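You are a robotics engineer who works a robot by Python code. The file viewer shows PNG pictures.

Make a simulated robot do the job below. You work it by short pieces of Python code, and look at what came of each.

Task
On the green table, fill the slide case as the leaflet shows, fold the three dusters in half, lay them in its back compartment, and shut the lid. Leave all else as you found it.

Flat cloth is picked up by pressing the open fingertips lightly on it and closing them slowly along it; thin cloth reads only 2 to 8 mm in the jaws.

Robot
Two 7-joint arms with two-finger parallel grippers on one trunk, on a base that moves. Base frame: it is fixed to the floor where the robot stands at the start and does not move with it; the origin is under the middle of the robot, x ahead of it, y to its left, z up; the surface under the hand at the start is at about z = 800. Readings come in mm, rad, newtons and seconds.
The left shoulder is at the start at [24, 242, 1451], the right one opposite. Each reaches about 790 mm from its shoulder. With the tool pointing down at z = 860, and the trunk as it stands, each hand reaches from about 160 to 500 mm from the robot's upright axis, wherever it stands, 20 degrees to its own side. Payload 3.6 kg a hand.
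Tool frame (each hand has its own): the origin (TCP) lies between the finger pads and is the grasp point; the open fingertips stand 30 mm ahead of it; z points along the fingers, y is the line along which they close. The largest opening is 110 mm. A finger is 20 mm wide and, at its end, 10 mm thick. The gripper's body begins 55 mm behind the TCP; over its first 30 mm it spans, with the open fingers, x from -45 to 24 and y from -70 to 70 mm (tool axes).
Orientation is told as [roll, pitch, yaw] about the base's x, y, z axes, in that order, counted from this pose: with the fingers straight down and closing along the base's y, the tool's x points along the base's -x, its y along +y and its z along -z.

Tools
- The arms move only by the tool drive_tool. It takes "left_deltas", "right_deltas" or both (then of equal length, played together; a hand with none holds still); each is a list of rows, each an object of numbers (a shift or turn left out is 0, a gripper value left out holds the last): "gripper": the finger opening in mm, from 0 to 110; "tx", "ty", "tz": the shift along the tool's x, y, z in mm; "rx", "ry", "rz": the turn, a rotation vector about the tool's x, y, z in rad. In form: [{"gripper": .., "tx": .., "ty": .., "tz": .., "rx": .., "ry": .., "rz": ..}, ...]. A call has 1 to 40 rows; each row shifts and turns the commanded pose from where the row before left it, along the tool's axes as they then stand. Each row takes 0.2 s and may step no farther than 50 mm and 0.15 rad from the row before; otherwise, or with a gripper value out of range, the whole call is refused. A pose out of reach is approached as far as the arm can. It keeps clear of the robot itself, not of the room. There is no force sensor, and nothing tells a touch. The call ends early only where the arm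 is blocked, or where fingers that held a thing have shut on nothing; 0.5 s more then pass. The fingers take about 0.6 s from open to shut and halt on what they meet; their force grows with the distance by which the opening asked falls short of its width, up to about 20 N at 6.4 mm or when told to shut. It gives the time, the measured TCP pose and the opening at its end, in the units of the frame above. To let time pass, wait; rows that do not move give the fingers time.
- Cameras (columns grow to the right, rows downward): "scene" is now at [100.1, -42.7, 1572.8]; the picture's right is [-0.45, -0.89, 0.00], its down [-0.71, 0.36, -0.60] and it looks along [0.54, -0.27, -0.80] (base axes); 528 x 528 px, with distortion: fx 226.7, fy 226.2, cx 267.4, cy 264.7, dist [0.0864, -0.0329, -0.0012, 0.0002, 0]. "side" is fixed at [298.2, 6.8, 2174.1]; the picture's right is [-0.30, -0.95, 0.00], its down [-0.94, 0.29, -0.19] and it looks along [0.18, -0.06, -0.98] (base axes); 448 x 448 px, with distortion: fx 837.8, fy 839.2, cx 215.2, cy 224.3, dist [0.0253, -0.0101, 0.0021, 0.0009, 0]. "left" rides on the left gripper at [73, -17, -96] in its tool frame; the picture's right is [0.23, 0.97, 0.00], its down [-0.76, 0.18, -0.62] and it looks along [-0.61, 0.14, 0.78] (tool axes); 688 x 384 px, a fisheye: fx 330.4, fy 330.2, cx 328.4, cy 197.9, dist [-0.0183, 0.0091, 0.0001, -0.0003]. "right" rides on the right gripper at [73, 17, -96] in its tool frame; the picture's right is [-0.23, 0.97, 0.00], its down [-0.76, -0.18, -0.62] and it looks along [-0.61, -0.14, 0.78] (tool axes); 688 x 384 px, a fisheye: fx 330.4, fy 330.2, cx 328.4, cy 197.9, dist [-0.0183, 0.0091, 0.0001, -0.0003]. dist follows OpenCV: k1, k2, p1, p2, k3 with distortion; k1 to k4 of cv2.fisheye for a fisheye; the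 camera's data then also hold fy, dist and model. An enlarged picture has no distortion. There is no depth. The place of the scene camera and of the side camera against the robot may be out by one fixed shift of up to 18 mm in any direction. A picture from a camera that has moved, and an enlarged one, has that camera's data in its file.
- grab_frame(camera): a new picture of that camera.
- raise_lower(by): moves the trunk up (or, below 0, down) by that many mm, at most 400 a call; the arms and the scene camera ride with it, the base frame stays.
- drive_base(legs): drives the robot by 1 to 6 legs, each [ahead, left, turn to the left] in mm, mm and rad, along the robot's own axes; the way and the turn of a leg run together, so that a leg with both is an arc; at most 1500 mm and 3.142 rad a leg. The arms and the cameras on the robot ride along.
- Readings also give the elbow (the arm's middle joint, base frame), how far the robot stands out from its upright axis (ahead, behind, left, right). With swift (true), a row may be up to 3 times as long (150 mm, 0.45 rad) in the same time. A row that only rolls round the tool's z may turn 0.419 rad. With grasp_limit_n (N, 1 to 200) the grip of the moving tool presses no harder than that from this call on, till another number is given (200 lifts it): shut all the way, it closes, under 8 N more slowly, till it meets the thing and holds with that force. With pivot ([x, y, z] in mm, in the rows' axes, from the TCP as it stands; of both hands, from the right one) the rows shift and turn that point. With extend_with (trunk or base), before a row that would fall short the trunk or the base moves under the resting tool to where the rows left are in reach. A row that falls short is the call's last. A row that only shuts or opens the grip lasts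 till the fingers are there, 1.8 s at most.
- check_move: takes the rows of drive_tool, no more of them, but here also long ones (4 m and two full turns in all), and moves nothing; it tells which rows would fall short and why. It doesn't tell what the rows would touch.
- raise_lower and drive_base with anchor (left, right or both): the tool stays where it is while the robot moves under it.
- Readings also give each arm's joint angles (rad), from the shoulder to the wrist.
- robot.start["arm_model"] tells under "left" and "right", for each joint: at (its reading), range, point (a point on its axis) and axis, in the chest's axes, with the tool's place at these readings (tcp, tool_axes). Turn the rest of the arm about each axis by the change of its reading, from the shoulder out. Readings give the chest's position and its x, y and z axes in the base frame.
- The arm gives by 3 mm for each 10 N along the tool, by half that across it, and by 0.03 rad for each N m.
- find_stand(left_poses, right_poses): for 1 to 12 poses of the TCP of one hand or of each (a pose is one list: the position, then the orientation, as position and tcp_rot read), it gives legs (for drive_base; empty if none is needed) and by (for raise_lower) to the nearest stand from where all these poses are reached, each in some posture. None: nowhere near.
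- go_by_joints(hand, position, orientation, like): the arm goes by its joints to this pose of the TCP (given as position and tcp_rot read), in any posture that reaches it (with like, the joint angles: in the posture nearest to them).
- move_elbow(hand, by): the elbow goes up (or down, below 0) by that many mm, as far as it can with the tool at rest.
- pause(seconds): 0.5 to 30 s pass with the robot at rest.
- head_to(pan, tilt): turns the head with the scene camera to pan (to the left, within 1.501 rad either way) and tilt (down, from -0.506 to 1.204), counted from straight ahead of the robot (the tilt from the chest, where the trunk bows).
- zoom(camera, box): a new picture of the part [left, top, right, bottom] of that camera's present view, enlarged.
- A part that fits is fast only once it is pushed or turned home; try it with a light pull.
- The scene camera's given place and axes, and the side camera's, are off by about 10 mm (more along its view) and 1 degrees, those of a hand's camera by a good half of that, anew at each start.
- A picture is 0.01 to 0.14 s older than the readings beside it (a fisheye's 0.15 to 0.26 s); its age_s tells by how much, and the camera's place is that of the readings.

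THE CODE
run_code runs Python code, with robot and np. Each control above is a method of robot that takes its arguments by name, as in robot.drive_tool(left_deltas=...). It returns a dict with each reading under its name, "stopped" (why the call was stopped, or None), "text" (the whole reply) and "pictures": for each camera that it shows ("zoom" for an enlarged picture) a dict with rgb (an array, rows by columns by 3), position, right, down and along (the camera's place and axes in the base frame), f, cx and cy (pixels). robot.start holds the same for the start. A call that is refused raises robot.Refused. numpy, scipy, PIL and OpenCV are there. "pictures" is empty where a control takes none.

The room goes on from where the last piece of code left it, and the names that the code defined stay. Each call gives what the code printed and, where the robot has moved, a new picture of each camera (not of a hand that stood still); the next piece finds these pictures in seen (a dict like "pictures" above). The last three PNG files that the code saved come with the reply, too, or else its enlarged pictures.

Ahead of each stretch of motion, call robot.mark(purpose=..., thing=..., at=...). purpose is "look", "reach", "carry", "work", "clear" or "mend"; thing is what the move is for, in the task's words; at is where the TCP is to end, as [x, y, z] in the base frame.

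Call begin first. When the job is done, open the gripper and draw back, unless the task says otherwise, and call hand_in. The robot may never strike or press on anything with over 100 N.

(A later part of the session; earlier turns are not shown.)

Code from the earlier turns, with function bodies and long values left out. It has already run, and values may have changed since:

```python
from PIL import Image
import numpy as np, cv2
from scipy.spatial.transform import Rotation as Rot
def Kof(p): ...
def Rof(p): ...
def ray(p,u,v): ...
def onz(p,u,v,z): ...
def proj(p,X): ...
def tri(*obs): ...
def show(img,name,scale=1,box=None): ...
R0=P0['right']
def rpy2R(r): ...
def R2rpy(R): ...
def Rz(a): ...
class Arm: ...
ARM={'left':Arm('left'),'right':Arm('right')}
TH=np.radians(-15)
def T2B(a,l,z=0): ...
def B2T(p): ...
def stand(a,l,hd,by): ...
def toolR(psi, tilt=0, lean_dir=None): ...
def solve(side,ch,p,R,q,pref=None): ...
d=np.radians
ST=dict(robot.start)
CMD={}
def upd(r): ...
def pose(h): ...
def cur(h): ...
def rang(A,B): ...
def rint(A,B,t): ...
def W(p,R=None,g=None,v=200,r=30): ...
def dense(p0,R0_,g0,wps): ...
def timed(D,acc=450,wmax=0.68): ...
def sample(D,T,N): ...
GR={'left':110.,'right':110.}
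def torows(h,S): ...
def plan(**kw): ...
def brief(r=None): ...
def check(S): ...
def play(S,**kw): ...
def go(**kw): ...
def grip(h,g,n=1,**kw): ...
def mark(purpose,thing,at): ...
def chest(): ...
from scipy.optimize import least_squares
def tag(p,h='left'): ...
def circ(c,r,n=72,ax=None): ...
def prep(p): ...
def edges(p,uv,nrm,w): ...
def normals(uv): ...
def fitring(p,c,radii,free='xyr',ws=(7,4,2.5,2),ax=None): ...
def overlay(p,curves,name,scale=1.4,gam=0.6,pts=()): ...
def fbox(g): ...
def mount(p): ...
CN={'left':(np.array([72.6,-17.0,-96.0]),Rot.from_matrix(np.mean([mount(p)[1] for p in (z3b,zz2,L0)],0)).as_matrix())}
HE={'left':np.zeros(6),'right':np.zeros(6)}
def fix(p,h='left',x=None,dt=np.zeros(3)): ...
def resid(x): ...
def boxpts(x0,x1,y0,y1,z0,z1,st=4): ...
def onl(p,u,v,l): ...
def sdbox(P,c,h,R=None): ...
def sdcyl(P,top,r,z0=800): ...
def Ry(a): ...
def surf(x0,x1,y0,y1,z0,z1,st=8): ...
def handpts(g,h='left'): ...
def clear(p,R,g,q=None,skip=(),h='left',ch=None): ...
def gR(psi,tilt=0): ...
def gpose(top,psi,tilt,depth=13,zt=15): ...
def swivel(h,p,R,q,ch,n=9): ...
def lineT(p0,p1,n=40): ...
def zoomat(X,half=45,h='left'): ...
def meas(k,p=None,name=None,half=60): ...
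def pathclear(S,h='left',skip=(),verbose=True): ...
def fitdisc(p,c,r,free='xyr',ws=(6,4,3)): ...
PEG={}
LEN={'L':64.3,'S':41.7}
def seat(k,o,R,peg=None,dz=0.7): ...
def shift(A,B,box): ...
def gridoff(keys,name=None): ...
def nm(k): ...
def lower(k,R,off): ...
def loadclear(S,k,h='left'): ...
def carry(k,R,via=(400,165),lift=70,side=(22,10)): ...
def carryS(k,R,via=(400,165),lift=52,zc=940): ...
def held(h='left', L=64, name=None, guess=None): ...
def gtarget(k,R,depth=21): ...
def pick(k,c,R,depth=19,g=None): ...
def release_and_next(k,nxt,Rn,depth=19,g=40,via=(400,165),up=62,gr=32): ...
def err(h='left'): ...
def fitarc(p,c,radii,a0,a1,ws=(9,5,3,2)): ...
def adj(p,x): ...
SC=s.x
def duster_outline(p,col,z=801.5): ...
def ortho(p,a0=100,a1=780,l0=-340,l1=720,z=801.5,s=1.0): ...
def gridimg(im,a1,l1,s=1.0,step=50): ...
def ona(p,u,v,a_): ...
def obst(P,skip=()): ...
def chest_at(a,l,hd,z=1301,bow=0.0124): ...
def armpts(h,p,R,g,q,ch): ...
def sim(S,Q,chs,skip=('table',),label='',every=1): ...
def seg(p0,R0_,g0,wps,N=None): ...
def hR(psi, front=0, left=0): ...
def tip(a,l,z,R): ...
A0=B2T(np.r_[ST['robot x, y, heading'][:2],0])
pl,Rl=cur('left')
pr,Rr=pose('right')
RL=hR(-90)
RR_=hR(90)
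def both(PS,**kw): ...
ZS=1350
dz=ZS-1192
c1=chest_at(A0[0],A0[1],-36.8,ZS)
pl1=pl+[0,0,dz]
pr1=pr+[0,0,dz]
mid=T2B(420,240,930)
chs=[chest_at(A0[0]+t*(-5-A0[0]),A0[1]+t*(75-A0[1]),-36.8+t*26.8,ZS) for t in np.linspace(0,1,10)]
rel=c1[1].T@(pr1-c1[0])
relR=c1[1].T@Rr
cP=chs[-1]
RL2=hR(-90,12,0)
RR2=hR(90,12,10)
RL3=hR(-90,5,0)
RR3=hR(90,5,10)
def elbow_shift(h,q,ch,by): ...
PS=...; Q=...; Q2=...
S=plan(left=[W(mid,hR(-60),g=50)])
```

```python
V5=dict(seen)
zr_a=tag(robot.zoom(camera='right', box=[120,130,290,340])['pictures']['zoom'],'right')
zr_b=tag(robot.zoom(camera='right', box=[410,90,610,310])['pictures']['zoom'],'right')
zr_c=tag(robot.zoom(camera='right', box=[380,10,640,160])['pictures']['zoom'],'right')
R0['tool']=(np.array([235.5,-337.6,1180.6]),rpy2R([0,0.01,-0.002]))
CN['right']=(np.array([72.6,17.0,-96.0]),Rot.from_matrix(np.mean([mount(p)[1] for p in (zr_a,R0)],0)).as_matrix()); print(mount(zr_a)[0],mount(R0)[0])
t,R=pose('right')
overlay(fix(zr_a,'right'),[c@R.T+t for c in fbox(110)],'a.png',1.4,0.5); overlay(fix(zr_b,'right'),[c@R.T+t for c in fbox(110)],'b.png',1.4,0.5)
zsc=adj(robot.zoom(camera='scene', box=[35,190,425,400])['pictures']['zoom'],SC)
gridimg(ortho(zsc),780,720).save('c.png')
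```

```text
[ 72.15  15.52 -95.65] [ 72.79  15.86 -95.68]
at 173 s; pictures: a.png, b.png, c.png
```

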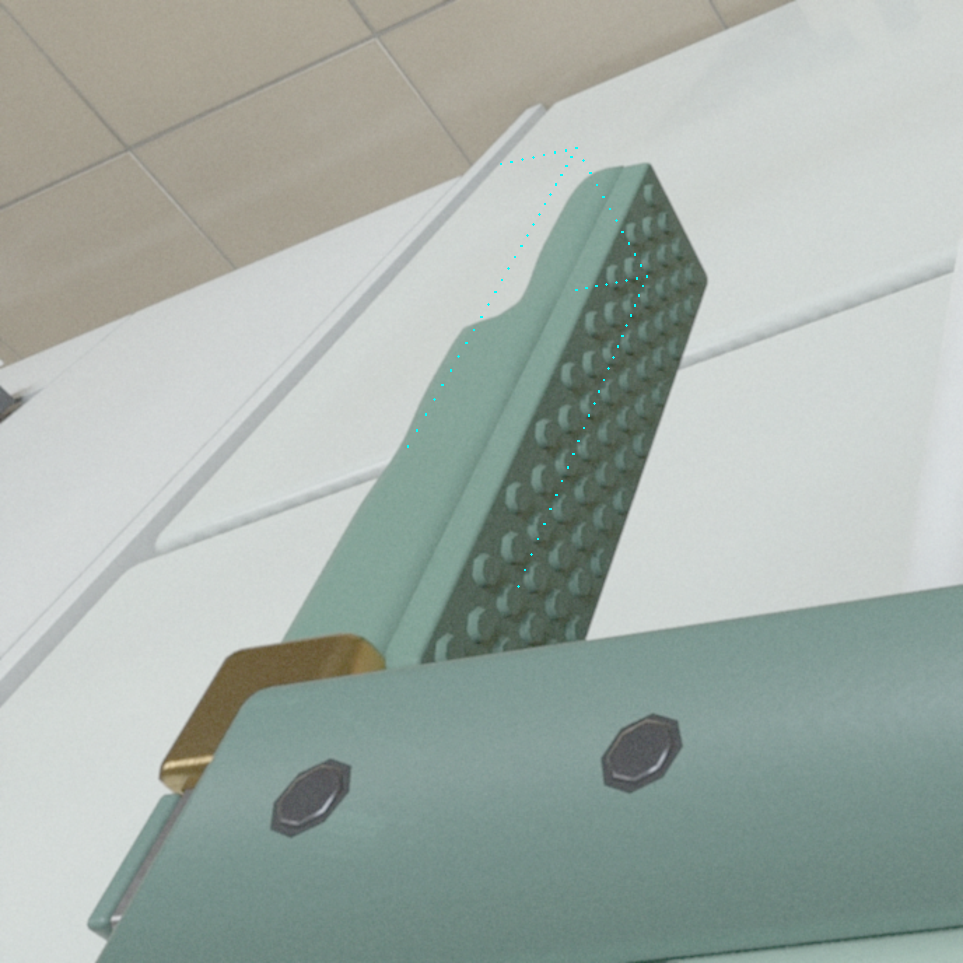

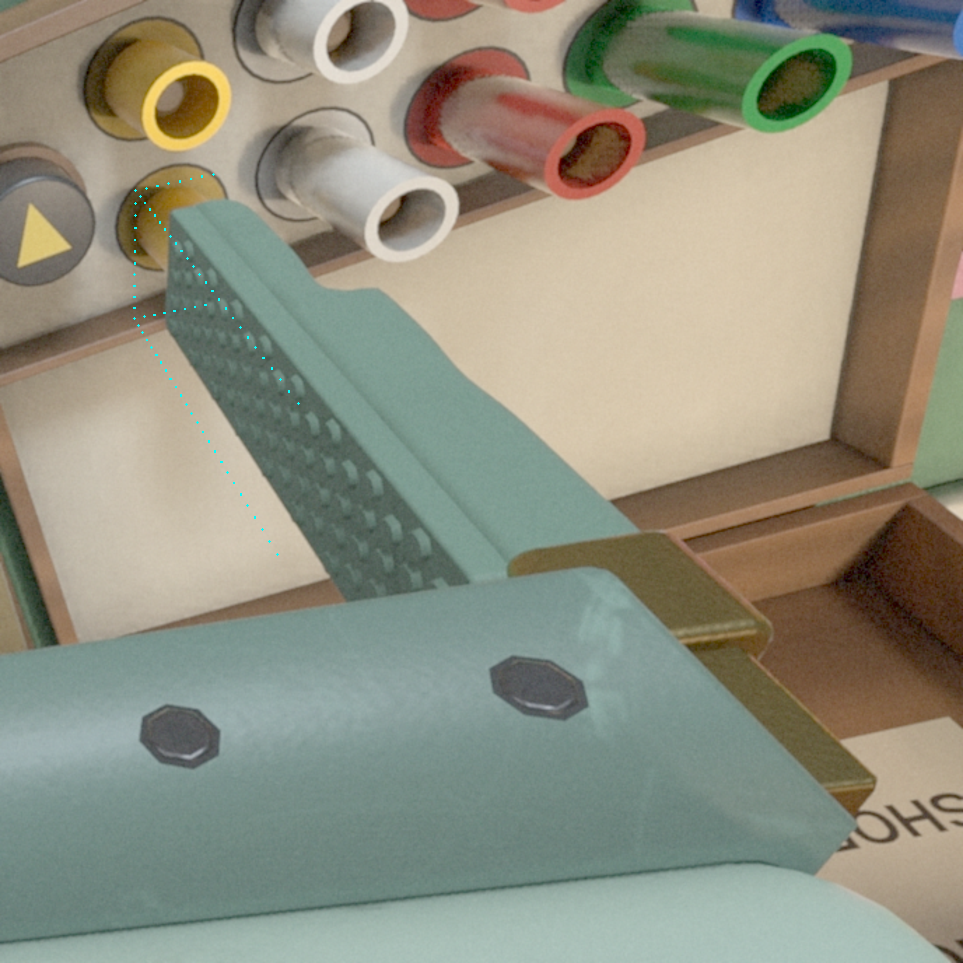

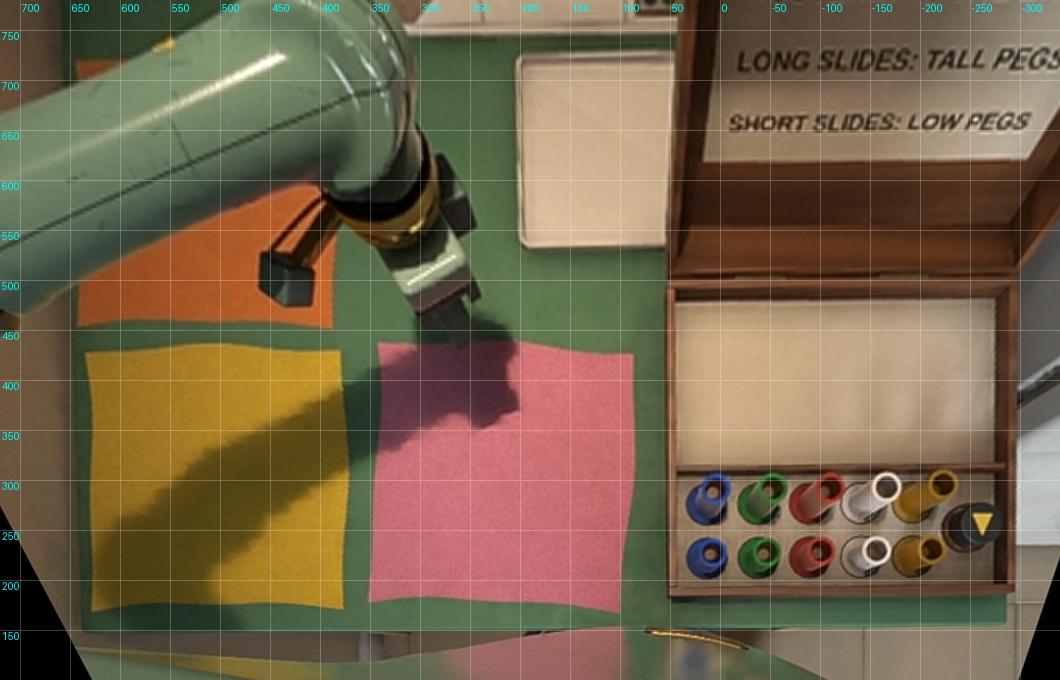

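```python
scrR=[(zr_a,311,798,-1,0),(zr_a,642,753,-1,1),(zr_b,180,736,1,1),(zr_b,538,688,1,0)]
tipR=[(zr_a,650,163,10,-1),(zr_a,708,280,-10,-1),(zr_b,171,211,10,1),(zr_b,167,328,-10,1)]
t,R=pose('right')
def resR(x):
    he=x[:6]; r=[he[:3]/3,he[3:]/0.006,[(x[6]-45.7)/1.2,(x[7]-25)/0.7,(x[8]-23.7)/1,(x[9]+63.2)/1,(x[10]-55)/1]]
    for p,u,v,s_,i in scrR: r.append((proj(fix(p,'right',he),t+R@np.array([x[8],s_*x[6+i],x[9]]))[0]-[u/1.4,v/1.4])/0.8)
    for p,u,v,xx,s_ in tipR: r.append((proj(fix(p,'right',he),t+R@np.array([xx,s_*x[10],30]))[0]-[u/1.4,v/1.4])/3)
    return np.concatenate(r)
s=least_squares(resR,np.r_[np.zeros(6),45.7,25,23.7,-63.2,55]); print(s.x[:3],np.degrees(s.x[3:6]),s.x[6:],np.abs(s.fun).max()); HE['right']=s.x[:6].copy()
b=fix(zr_b,'right')
for k,(u,v) in {'yS':(186,104),'wL':(410,218),'rL':(595,153),'gL':(797,81)}.items():
    top=PEG[k]+[0,0,LEN[k[1]]]; c,_,e=fitring(b,onz(b,u/1.4,v/1.4,top[2]),[13,9.5],free='xyz',ws=(4,3,2)); print(k,B2T(c-top),round(e,2))
zpl=fix(tag(robot.zoom(camera='left', box=[0,0,460,220])['pictures']['zoom']))
gridimg(ortho(zpl,130,500,20,420,s=0.4),500,420,0.4,20).save('a.png')
```

```text
[ 5.75 -6.74 -3.94] [-0.22 -0.   -0.22] [ 45.22  24.81  23.27 -62.88  55.18] 2.2471933485103928
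yS [-4.31  1.21 -5.85] 0.22
wL [-5.38  0.88 -6.57] 0.16
rL [-5.03  0.95 -7.98] 0.22
gL [-5.34  0.94 -7.52] 0.25
at 173 s; pictures: a.png
```

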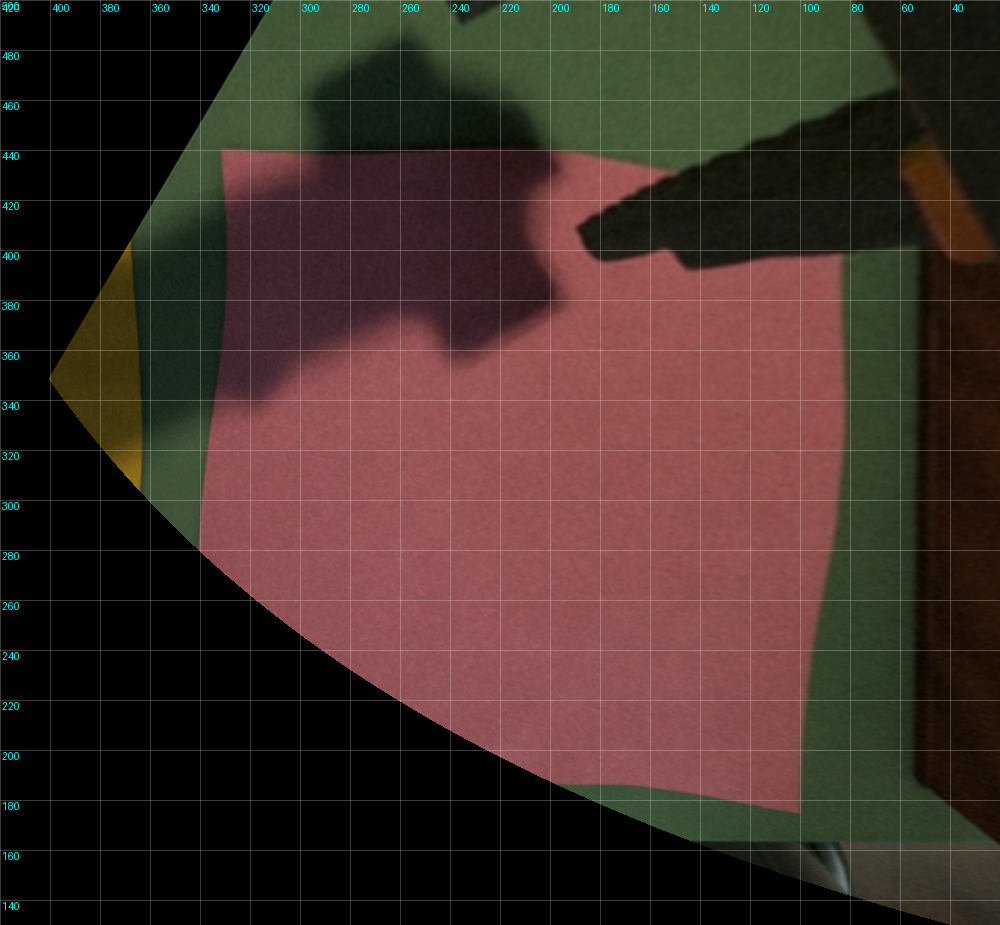

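```python
OFFR=T2B(-4,1,-5)   # right arm's told frame minus the left's
mark('reach','pink duster',tip(314,304,800,RL))
r=upd(robot.move_elbow(hand='left',by=-118)); CMD.clear(); brief()
def QQ(*hs): return {h:ST[h+'_joint angles'] for h in hs or('left','right')}
RLp=hR(-90-2.5); RRp=hR(90-2.5)
S=plan(left=[W(tip(314,303,850,RLp),RLp,g=52)],right=[W(T2B(270,-80,1010),hR(40),g=70,r=80,v=240),W(tip(303,118,850,RRp)+OFFR,RRp,g=52,v=220)])
sim(S,QQ(),chest()); check(S)
```

```text
left T [421.3 238.5 930.2] rpy [ 0.    0.   -1.32] g 50.4 q [ 0.21  0.21 -0.22  1.79  1.21 -2.46  0.34] elbT [ 164.  353. 1052.]
right T [ 176.7 -299.2 1053.8] rpy [-0.    0.13 -0.44] g 110.0 q [ 0.36  1.42 -0.69  2.4   1.87 -1.82  1.49] elbT [ -27. -475. 1294.]
t 174.5 stopped None chest [30.4, 68.9, 1349.8] base [17.4, 75.4, -0.443]
 N 15 ikerr 0.0 hands 87 {'r:fridge': 76, 'r:rim': 42, 'r:slides': 36}
    left [-0.18  0.51 -0.25  2.02  1.1  -2.03 -0.34] elb [  69.  457. 1073.]
    right [ 0.56 -0.12 -1.3   1.32  1.09 -1.93  0.19] elb [ 155. -131. 1087.]
15 rows: every row is in reach
at 174 s; pictures: scene, side
```

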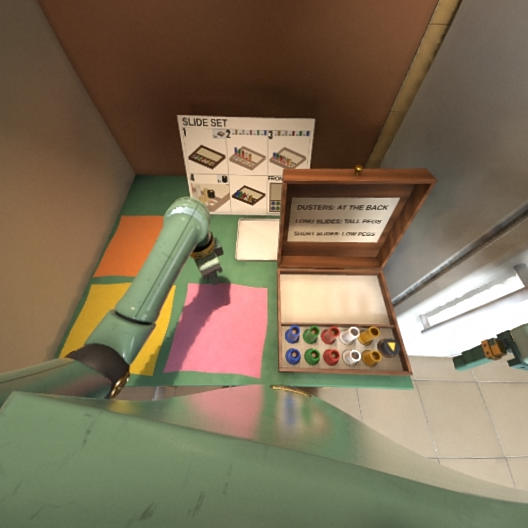

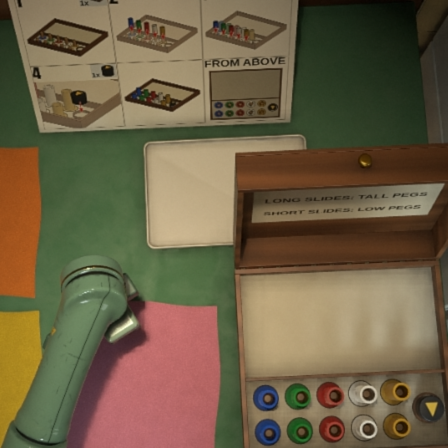

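```python
r=play(S); brief()
def handview(h,box=(0,0,688,300)):
    f=robot.grab_frame(camera=h)['pictures'][h]; return fix(tag(dict(f),h),h)
def ortho2(p,a0,a1,l0,l1,z=801.5,s=1.0):
    A,L=np.meshgrid(np.arange(a1,a0,-s),np.arange(l1,l0,-s),indexing='ij'); X=np.c_[A.ravel(),L.ravel(),np.full(A.size,z)]@Rz(TH).T
    uv=proj(p,X).astype('float32').reshape(*A.shape,2); return np.clip(255*(cv2.remap(p['rgb'],uv[...,0],uv[...,1],cv2.INTER_CUBIC)/255.)**0.7,0,255).astype('uint8')
vl=handview('left'); vr=handview('right')
gridimg(ortho2(vl,140,480,40,420,s=0.4),480,420,0.4,20).save('a.png')
gridimg(ortho2(vr,140,480,0,380,z=797,s=0.4),480,380,0.4,20).save('b.png')
```

```text
left rows 15 err [ 0.4 -0.8  0.5] 0.007
right rows 15 err [ 0.3 -0.1 -0.2] 0.001
left T [314.6 302.3 880.5] rpy [ 0.01  0.   -1.88] g 50.4 q [-0.17  0.51 -0.26  2.03  1.09 -2.03 -0.33] elbT [  69.  457. 1073.]
right T [299.3 119.  874.8] rpy [0.   0.   1.26] g 51.6 q [ 0.59 -0.11 -1.33  1.33  1.12 -1.92  0.21] elbT [ 161. -134. 1090.]
t 178.0 stopped None chest [30.5, 69.0, 1349.2] base [17.4, 75.3, -0.443]
at 178 s; pictures: scene, right, left, side, a.png, b.png
```

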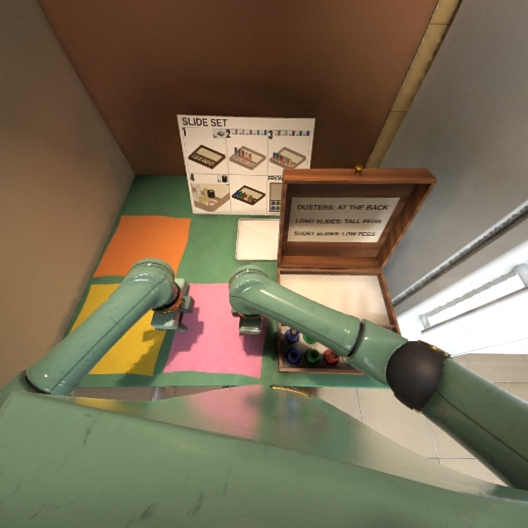

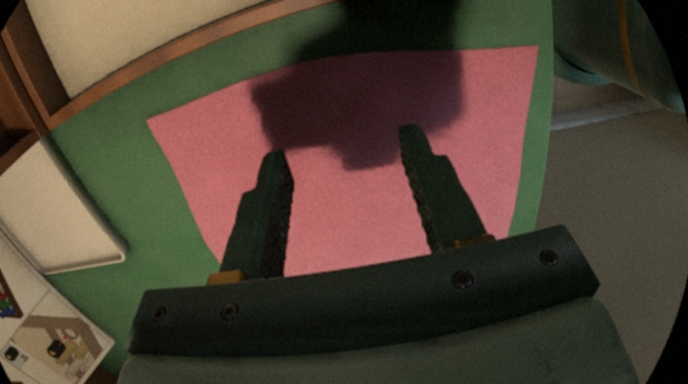

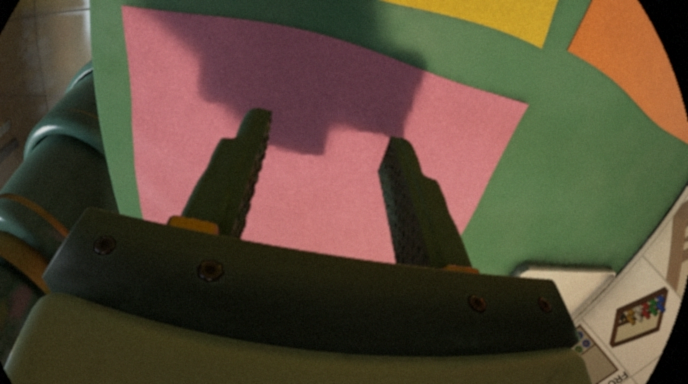

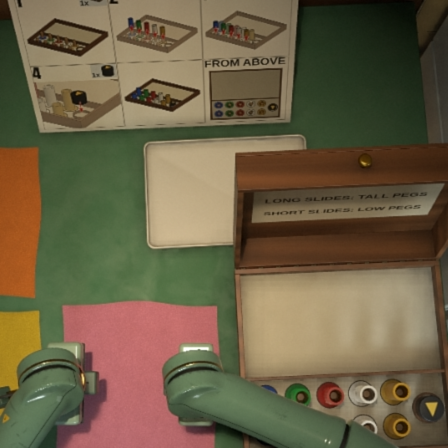

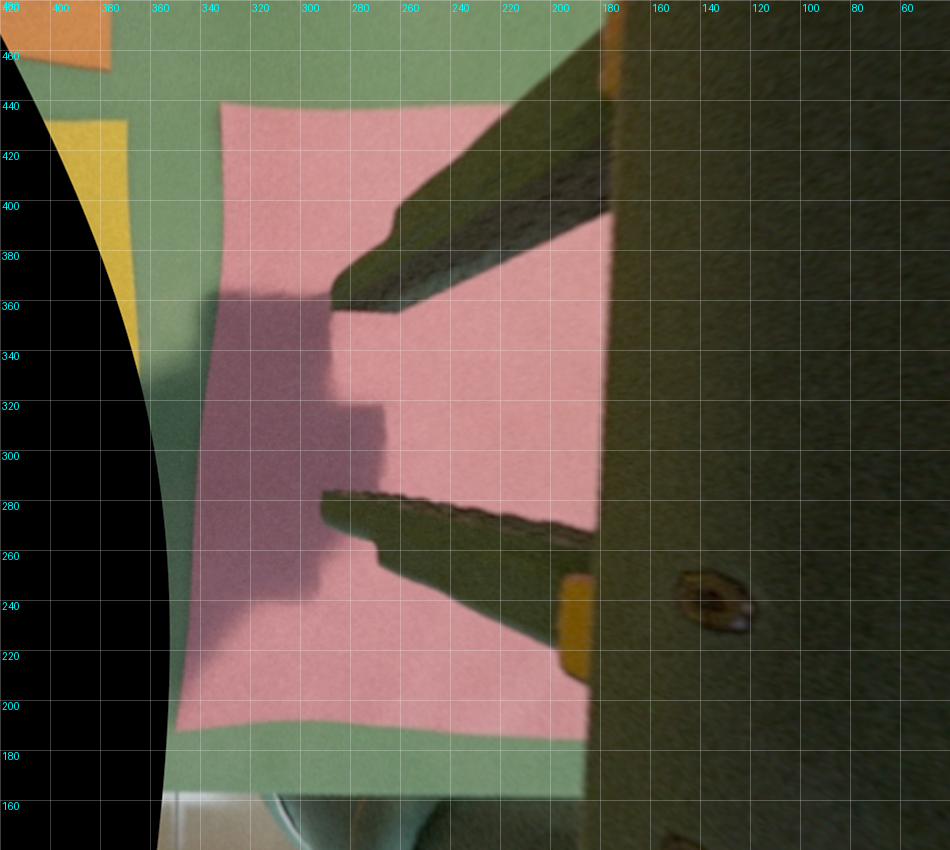

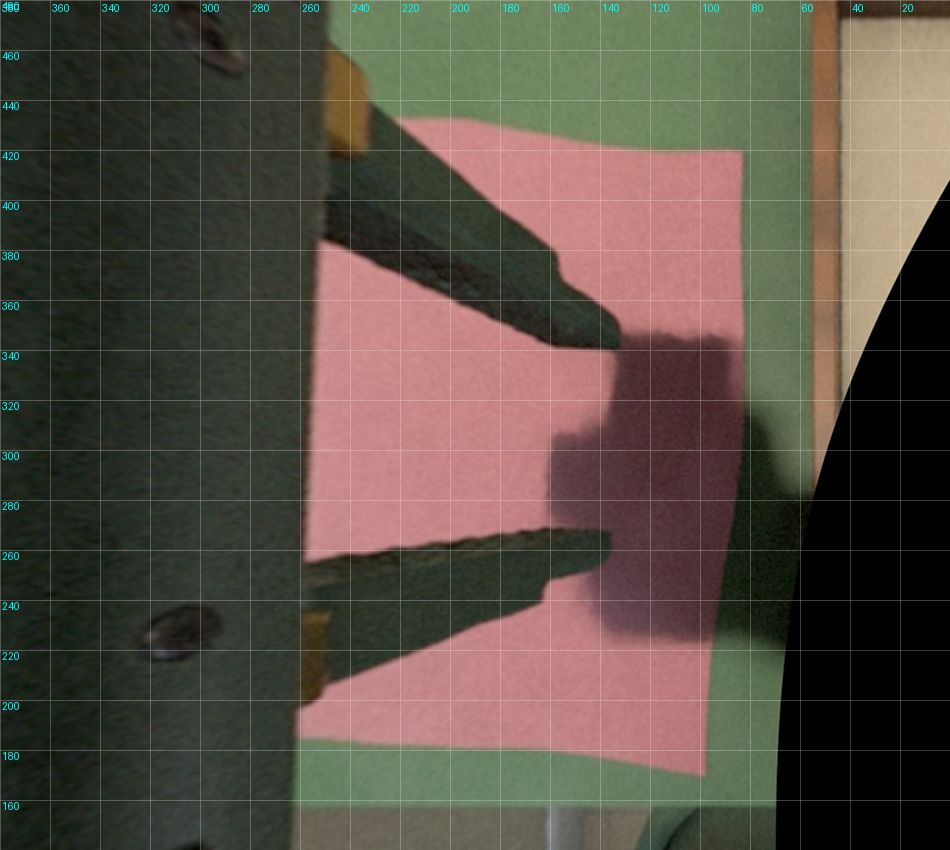

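```python
def tipz(h): p,R=pose(h); return B2T(p+R[:,2]*30)
zL,zR=799.5,795
gl=(314.2,305); gr=(296.5,117)
mark('reach','pink duster',tip(*gl,zL,RLp))
r=go(left=[W(tip(*gl,zL+10,RLp),g=54,v=100,r=0),W(tip(*gl,zL,RLp),v=20)],right=[W(tip(*gr,zR+10,RRp),g=54,v=100,r=0),W(tip(*gr,zR,RRp),v=20)])
print(tipz('left'),tipz('right'))
def twozoom(name='a.png',box=(200,40,470,260),gam=0.6):
    ims=[robot.zoom(camera=h,box=list(box))['pictures']['zoom']['rgb'] for h in('left','right')]
    Image.fromarray(np.clip(255*(np.hstack(ims)/255.)**gam,0,255).astype('uint8')).save(name)
twozoom()
```

```text
left rows 6 err [ 0.5 -1.   2.2] 0.006
right rows 6 err [-0.2 -0.1  3.7] 0.004
[315.   304.25 801.7 ] [296.28 116.77 798.7 ]
at 180 s; pictures: scene, right, left, side, a.png
```

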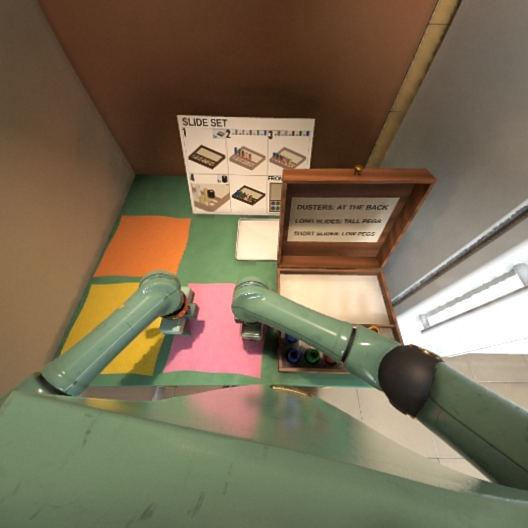

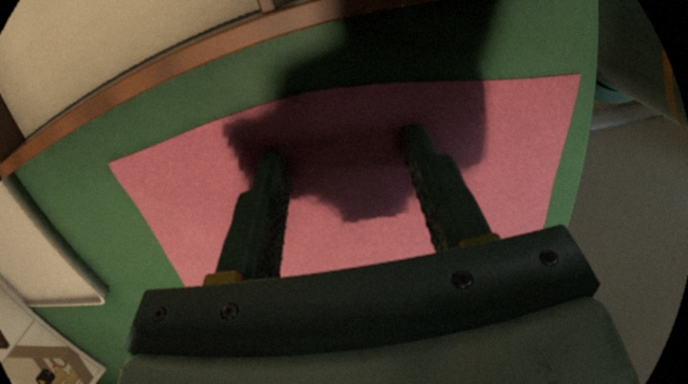

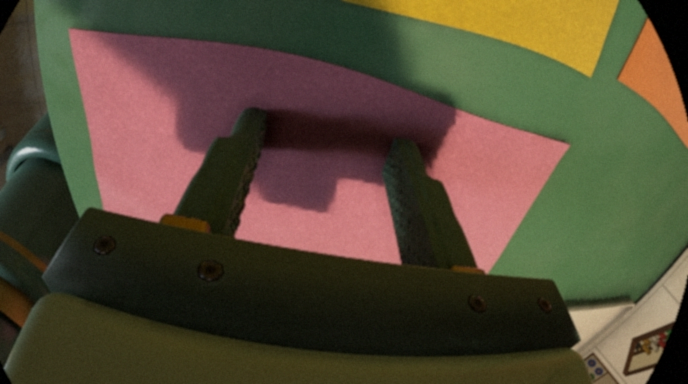

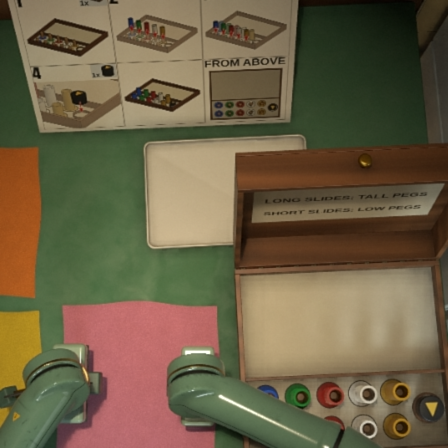

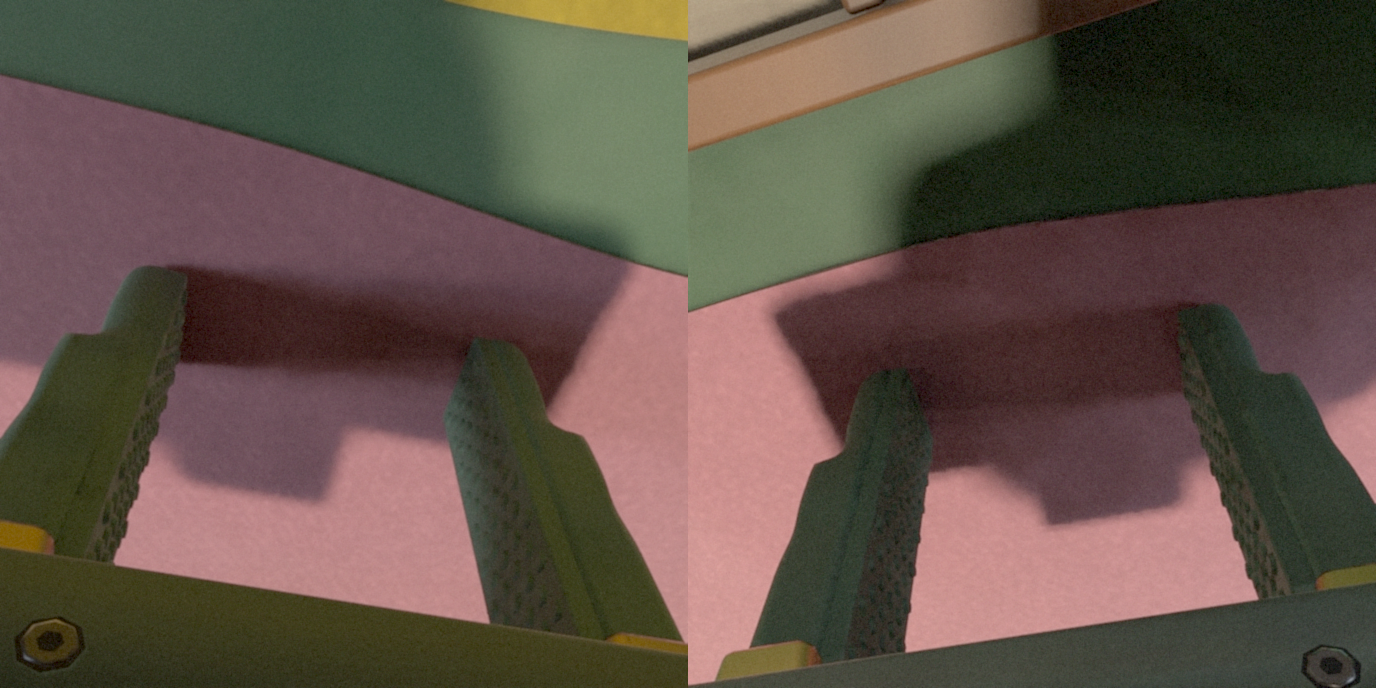

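```python
def closeslow(hs,g0,steps=(48,42,36,30,24,18,12,0,0),dz={}):
    S={}
    for h in hs:
        p,R=cur(h); S[h]=[(p+[0,0,dz.get(h,0)],R,float(g)) for g in steps]
    rows={}
    for h in hs:
        rr=torows(h,S[h])
        for row,g in zip(rr,steps): row['gripper']=float(g)
        rows[h+'_deltas']=rr
    r=upd(robot.drive_tool(**rows))
    for h in hs: CMD[h]=S[h][-1][:2]; GR[h]=float(steps[-1]); print(h,'width',ST[h+'_gripper_width'],'tip',tipz(h))
    print(r['stopped']); return r
mark('work','pink duster',tip(*gl,zL,RLp))
r=closeslow(['left','right'],54,dz={'right':1.8})
twozoom()
```

```text
left width 3.2 tip [315.39 303.92 801.8 ]
right width 3.2 tip [295.93 117.85 798.8 ]
None
at 187 s; pictures: scene, right, left, side, a.png
```

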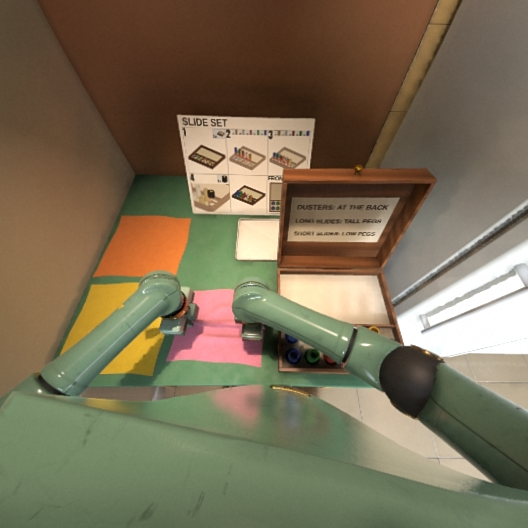

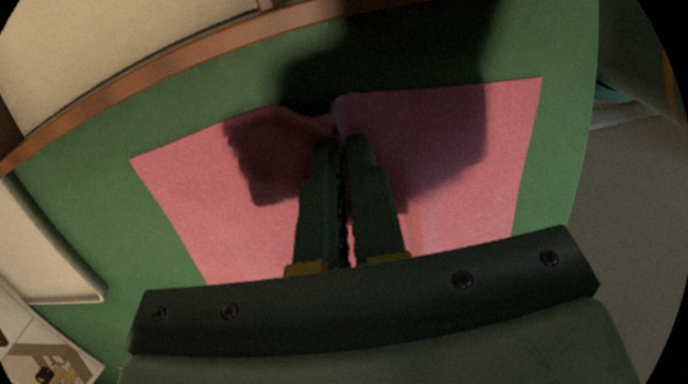

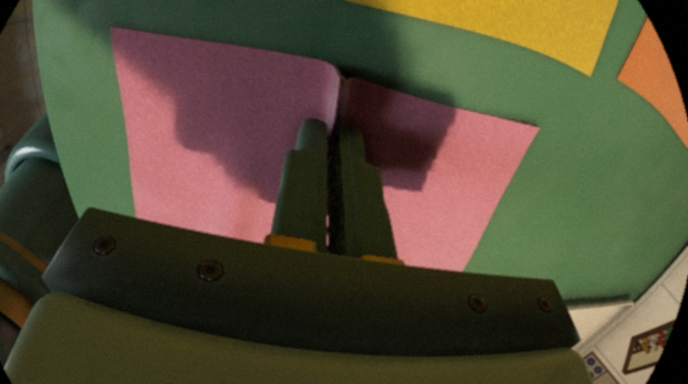

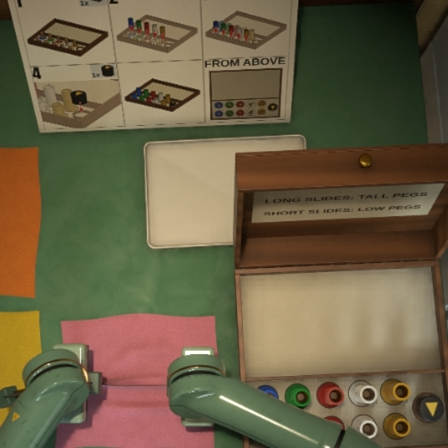

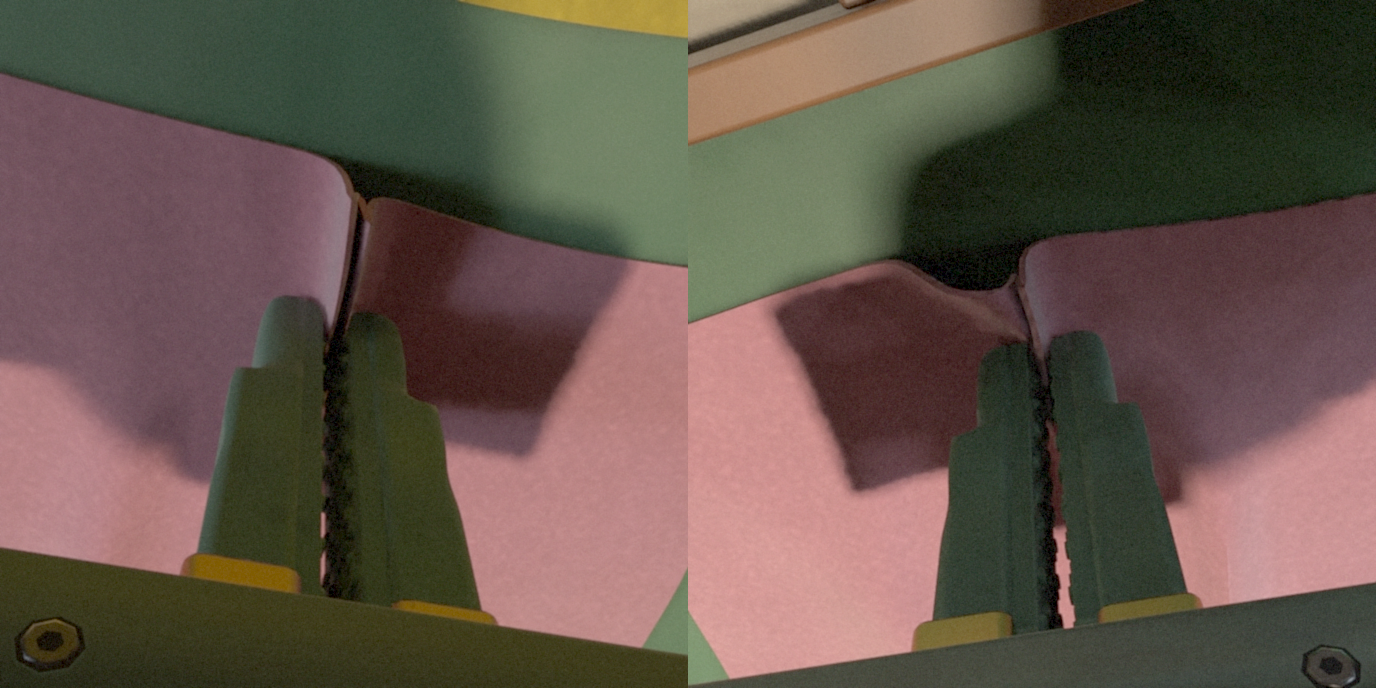

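```python
twozoom('a.png',(295,40,385,150),0.5)
show(robot.zoom(camera='scene', box=[155,280,275,380])['pictures']['zoom']['rgb'],'b.png',1.8)
```

```text
at 187 s; pictures: a.png, b.png
```

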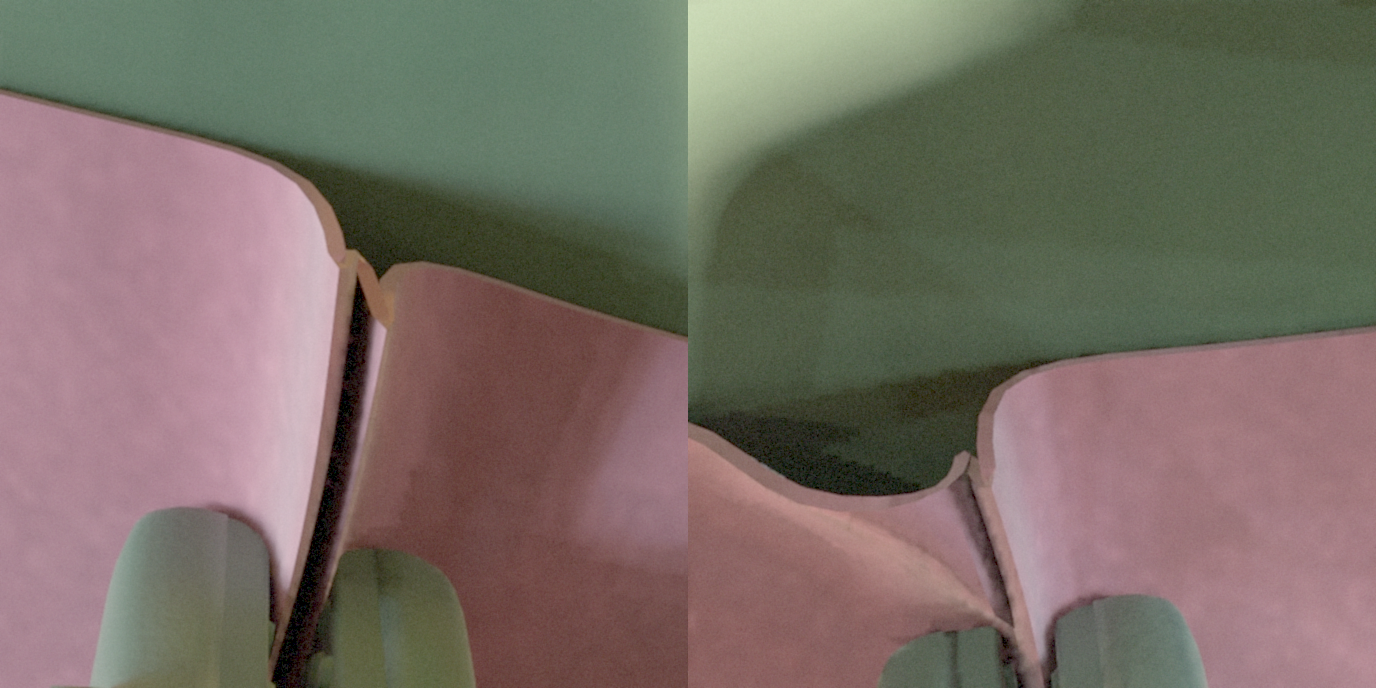

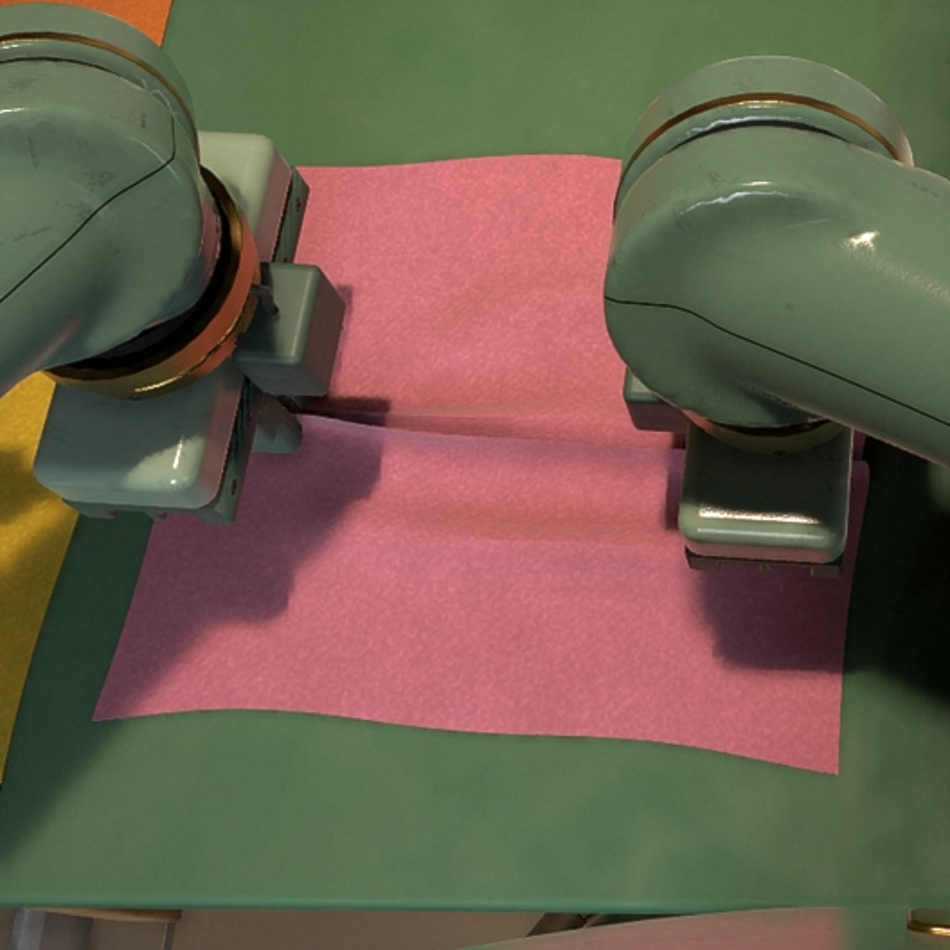

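```python
def ctip(h): p,R=cur(h); return B2T(p+R[:,2]*30)
mark('work','pink duster',tip(325,290,945,RLp))
tl,tr=ctip('left'),ctip('right')
S=plan(left=[W(tip(*(tl+[0,0,100]),RLp),v=90,r=30),W(tip(*(tl+[12,-15,145]),RLp),v=100)],right=[W(tip(*(tr+[0,0,100]),RRp),v=90,r=30),W(tip(*(tr+[12,-15,145]),RRp),v=100)])
sim(S,QQ(),chest()); check(S)
r=play(S); brief()
twozoom('a.png',(170,0,490,260))
show(robot.zoom(camera='scene', box=[140,250,290,400])['pictures']['zoom']['rgb'],'b.png',1.8)
```

```text
N 9 ikerr 0.0 hands 91 {'r:rim': 56, 'r:slides': 48}
    left [-0.01  0.61 -0.28  2.25  1.58 -2.49  0.15] elb [ 118.  476. 1087.]
    right [ 0.66 -0.07 -1.22  1.61  1.47 -2.37  0.52] elb [ 181. -151. 1103.]
9 rows: every row is in reach
left rows 9 err [-0.6 -0.8  0.2] 0.009
right rows 9 err [-0.1  0.1  0.1] 0.005
left T [325.8 289.1 974.7] rpy [ 0.01  0.   -1.88] g 3.2 q [-0.02  0.61 -0.29  2.25  1.57 -2.48  0.14] elbT [ 118.  477. 1088.]
right T [308.4 102.1 971.9] rpy [ 0.   -0.01  1.26] g 3.2 q [ 0.67 -0.07 -1.23  1.61  1.47 -2.35  0.52] elbT [ 183. -153. 1104.]
t 189.3 stopped None chest [30.3, 69.0, 1349.5] base [17.4, 75.3, -0.443]
at 191 s; pictures: scene, right, left, side, a.png, b.png
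```

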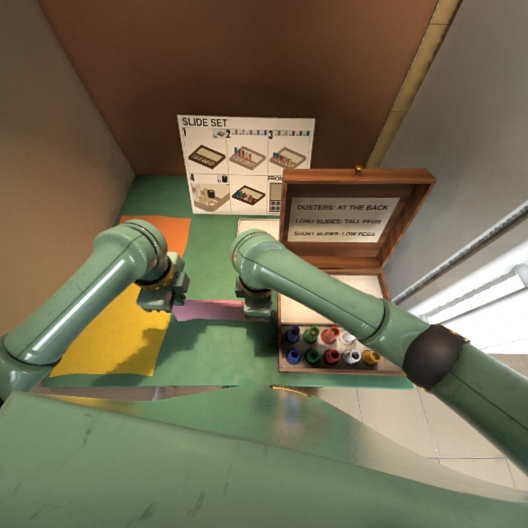

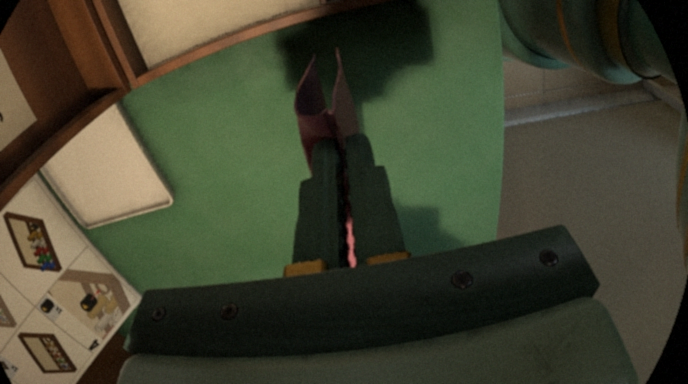

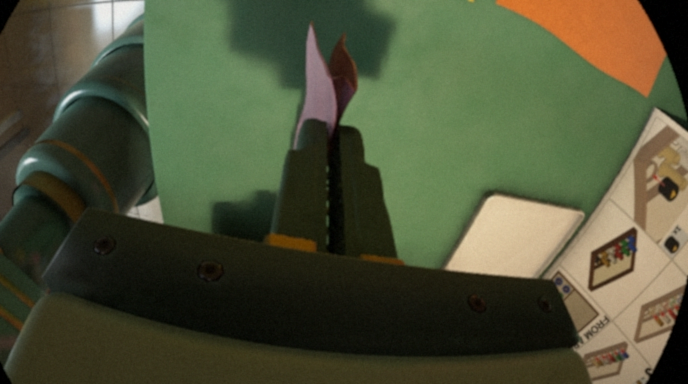

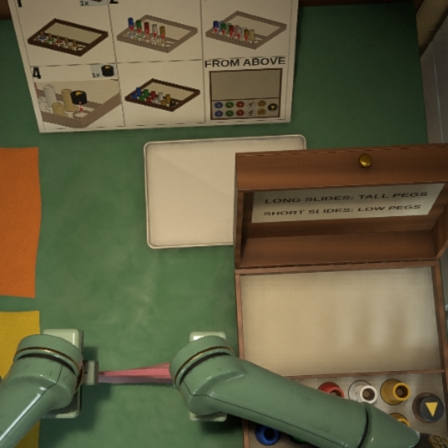

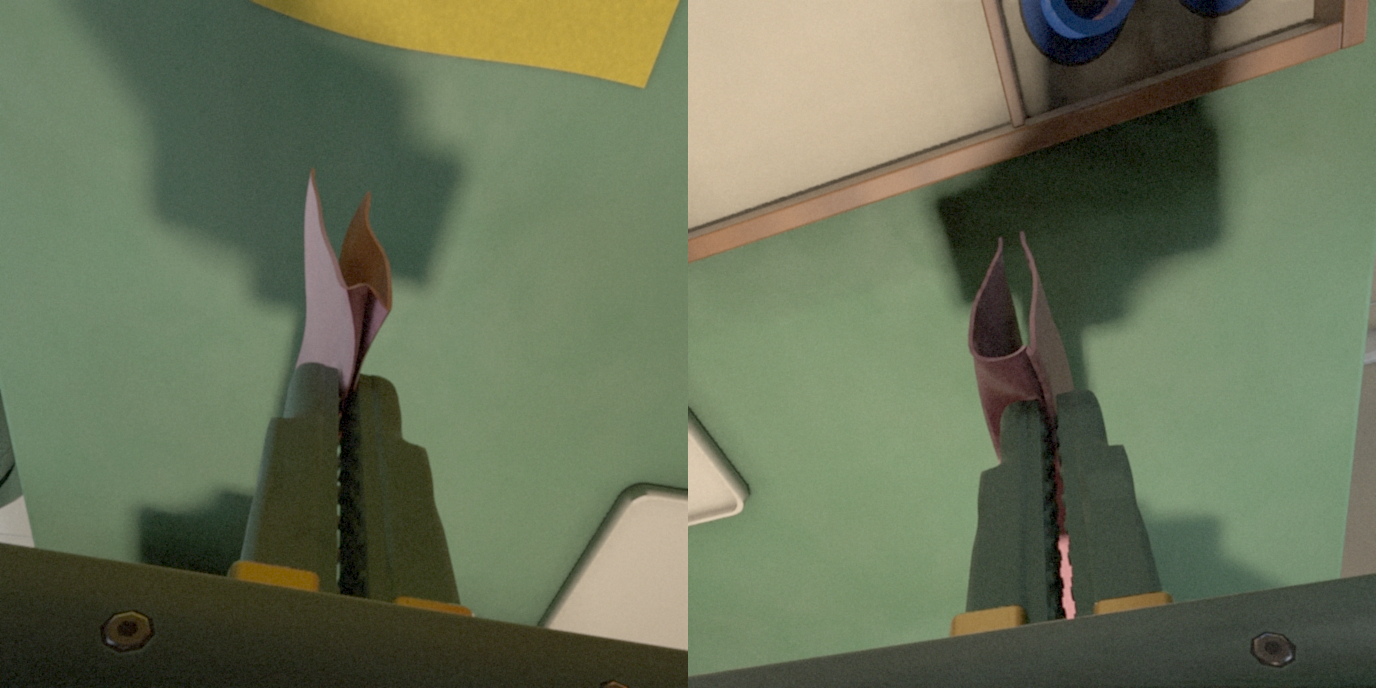

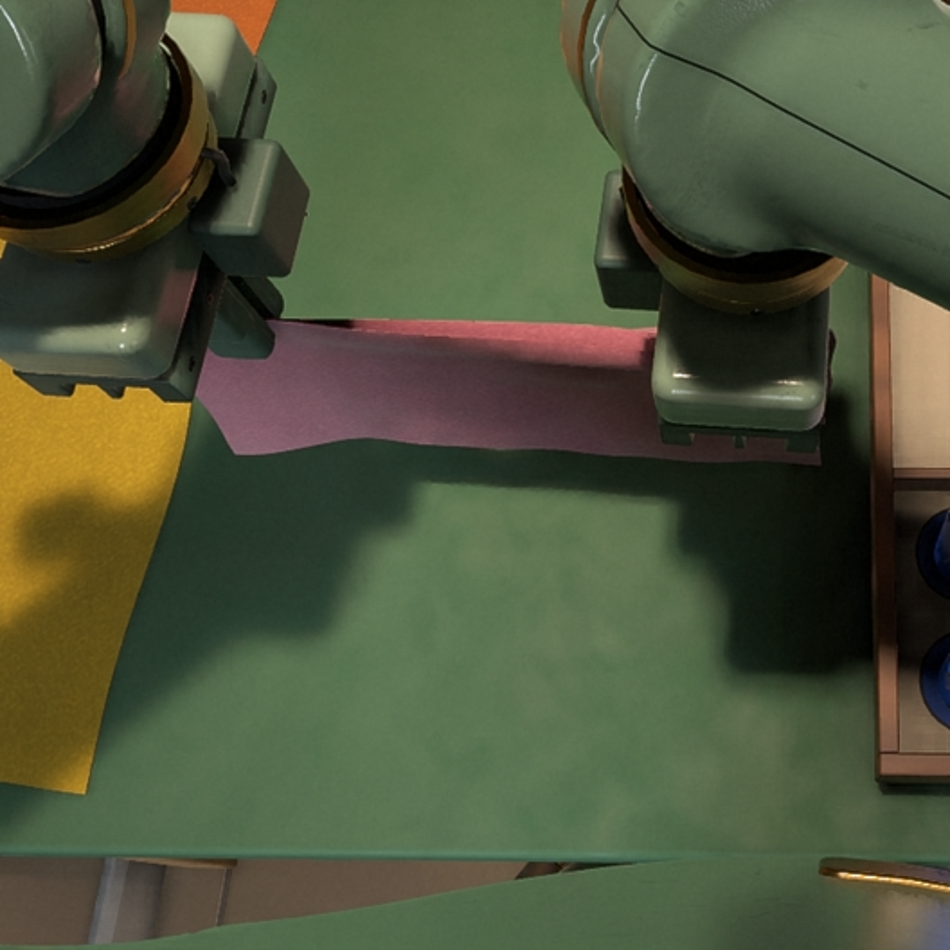

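```python
OFFR=T2B(-6,0,-3)
def pair(a,lc,z,span,front=0,rleft=0,yaw=0,g=None,v=150,r=30):
    # both fingertips on a line through (a, lc) at height z; yaw turns that line from the table's l axis
    u=Rz(d(yaw))@np.array([0,1.,0]); Rl=hR(-90+yaw,front,0); Rr=hR(90+yaw,front,rleft); c=np.array([a,lc,z],float)
    return W(tip(*(c+u*span/2),Rl),Rl,g=g,v=v,r=r),W(tip(*(c-u*span/2),Rr)+OFFR,Rr,g=g,v=v,r=r)
def planpair(*ws): return plan(left=[w[0] for w in ws],right=[w[1] for w in ws])
def spans(S):
    D=[np.linalg.norm((a_[0]+a_[1][:,2]*30)-(b_[0]+b_[1][:,2]*30-OFFR)) for a_,b_ in zip(S['left'],S['right'])]; print('span',round(min(D),1),round(max(D),1))
tl,tr=ctip('left'),ctip('right')-B2T(OFFR); SP=np.linalg.norm(tl-tr); print(tl,tr,SP)
mark('carry','pink duster',pair(345,-107,815,SP,10,10)[0]['p'])
S=planpair(pair(405,90,958,SP,6,4,-1.5,r=70,v=170),pair(430,-107,952,SP,12,10,-0.5,r=35,v=170),pair(462,-107,935,SP,12,10,-0.5,v=90))
spans(S); sim(S,QQ(),chest()); check(S)
```

```text
[326.2 290.  944.5] [314.5 102.  944.8] 188.36395621243457
span 186.6 188.4
 N 13 ikerr 0.0 hands 53 {'l:lid': 34, 'r:lid': 61, 'r:fridge': 35}
    left [ 0.69 -0.07 -0.86  1.32  0.97 -2.08  0.15] elb [ 265.  231. 1113.]
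    right [ 0.75  0.46 -0.96  1.55  1.18 -1.93 -0.33] elb [ 164. -318. 1139.]
13 rows: every row is in reach
at 191 s; pictures: scene, side
```

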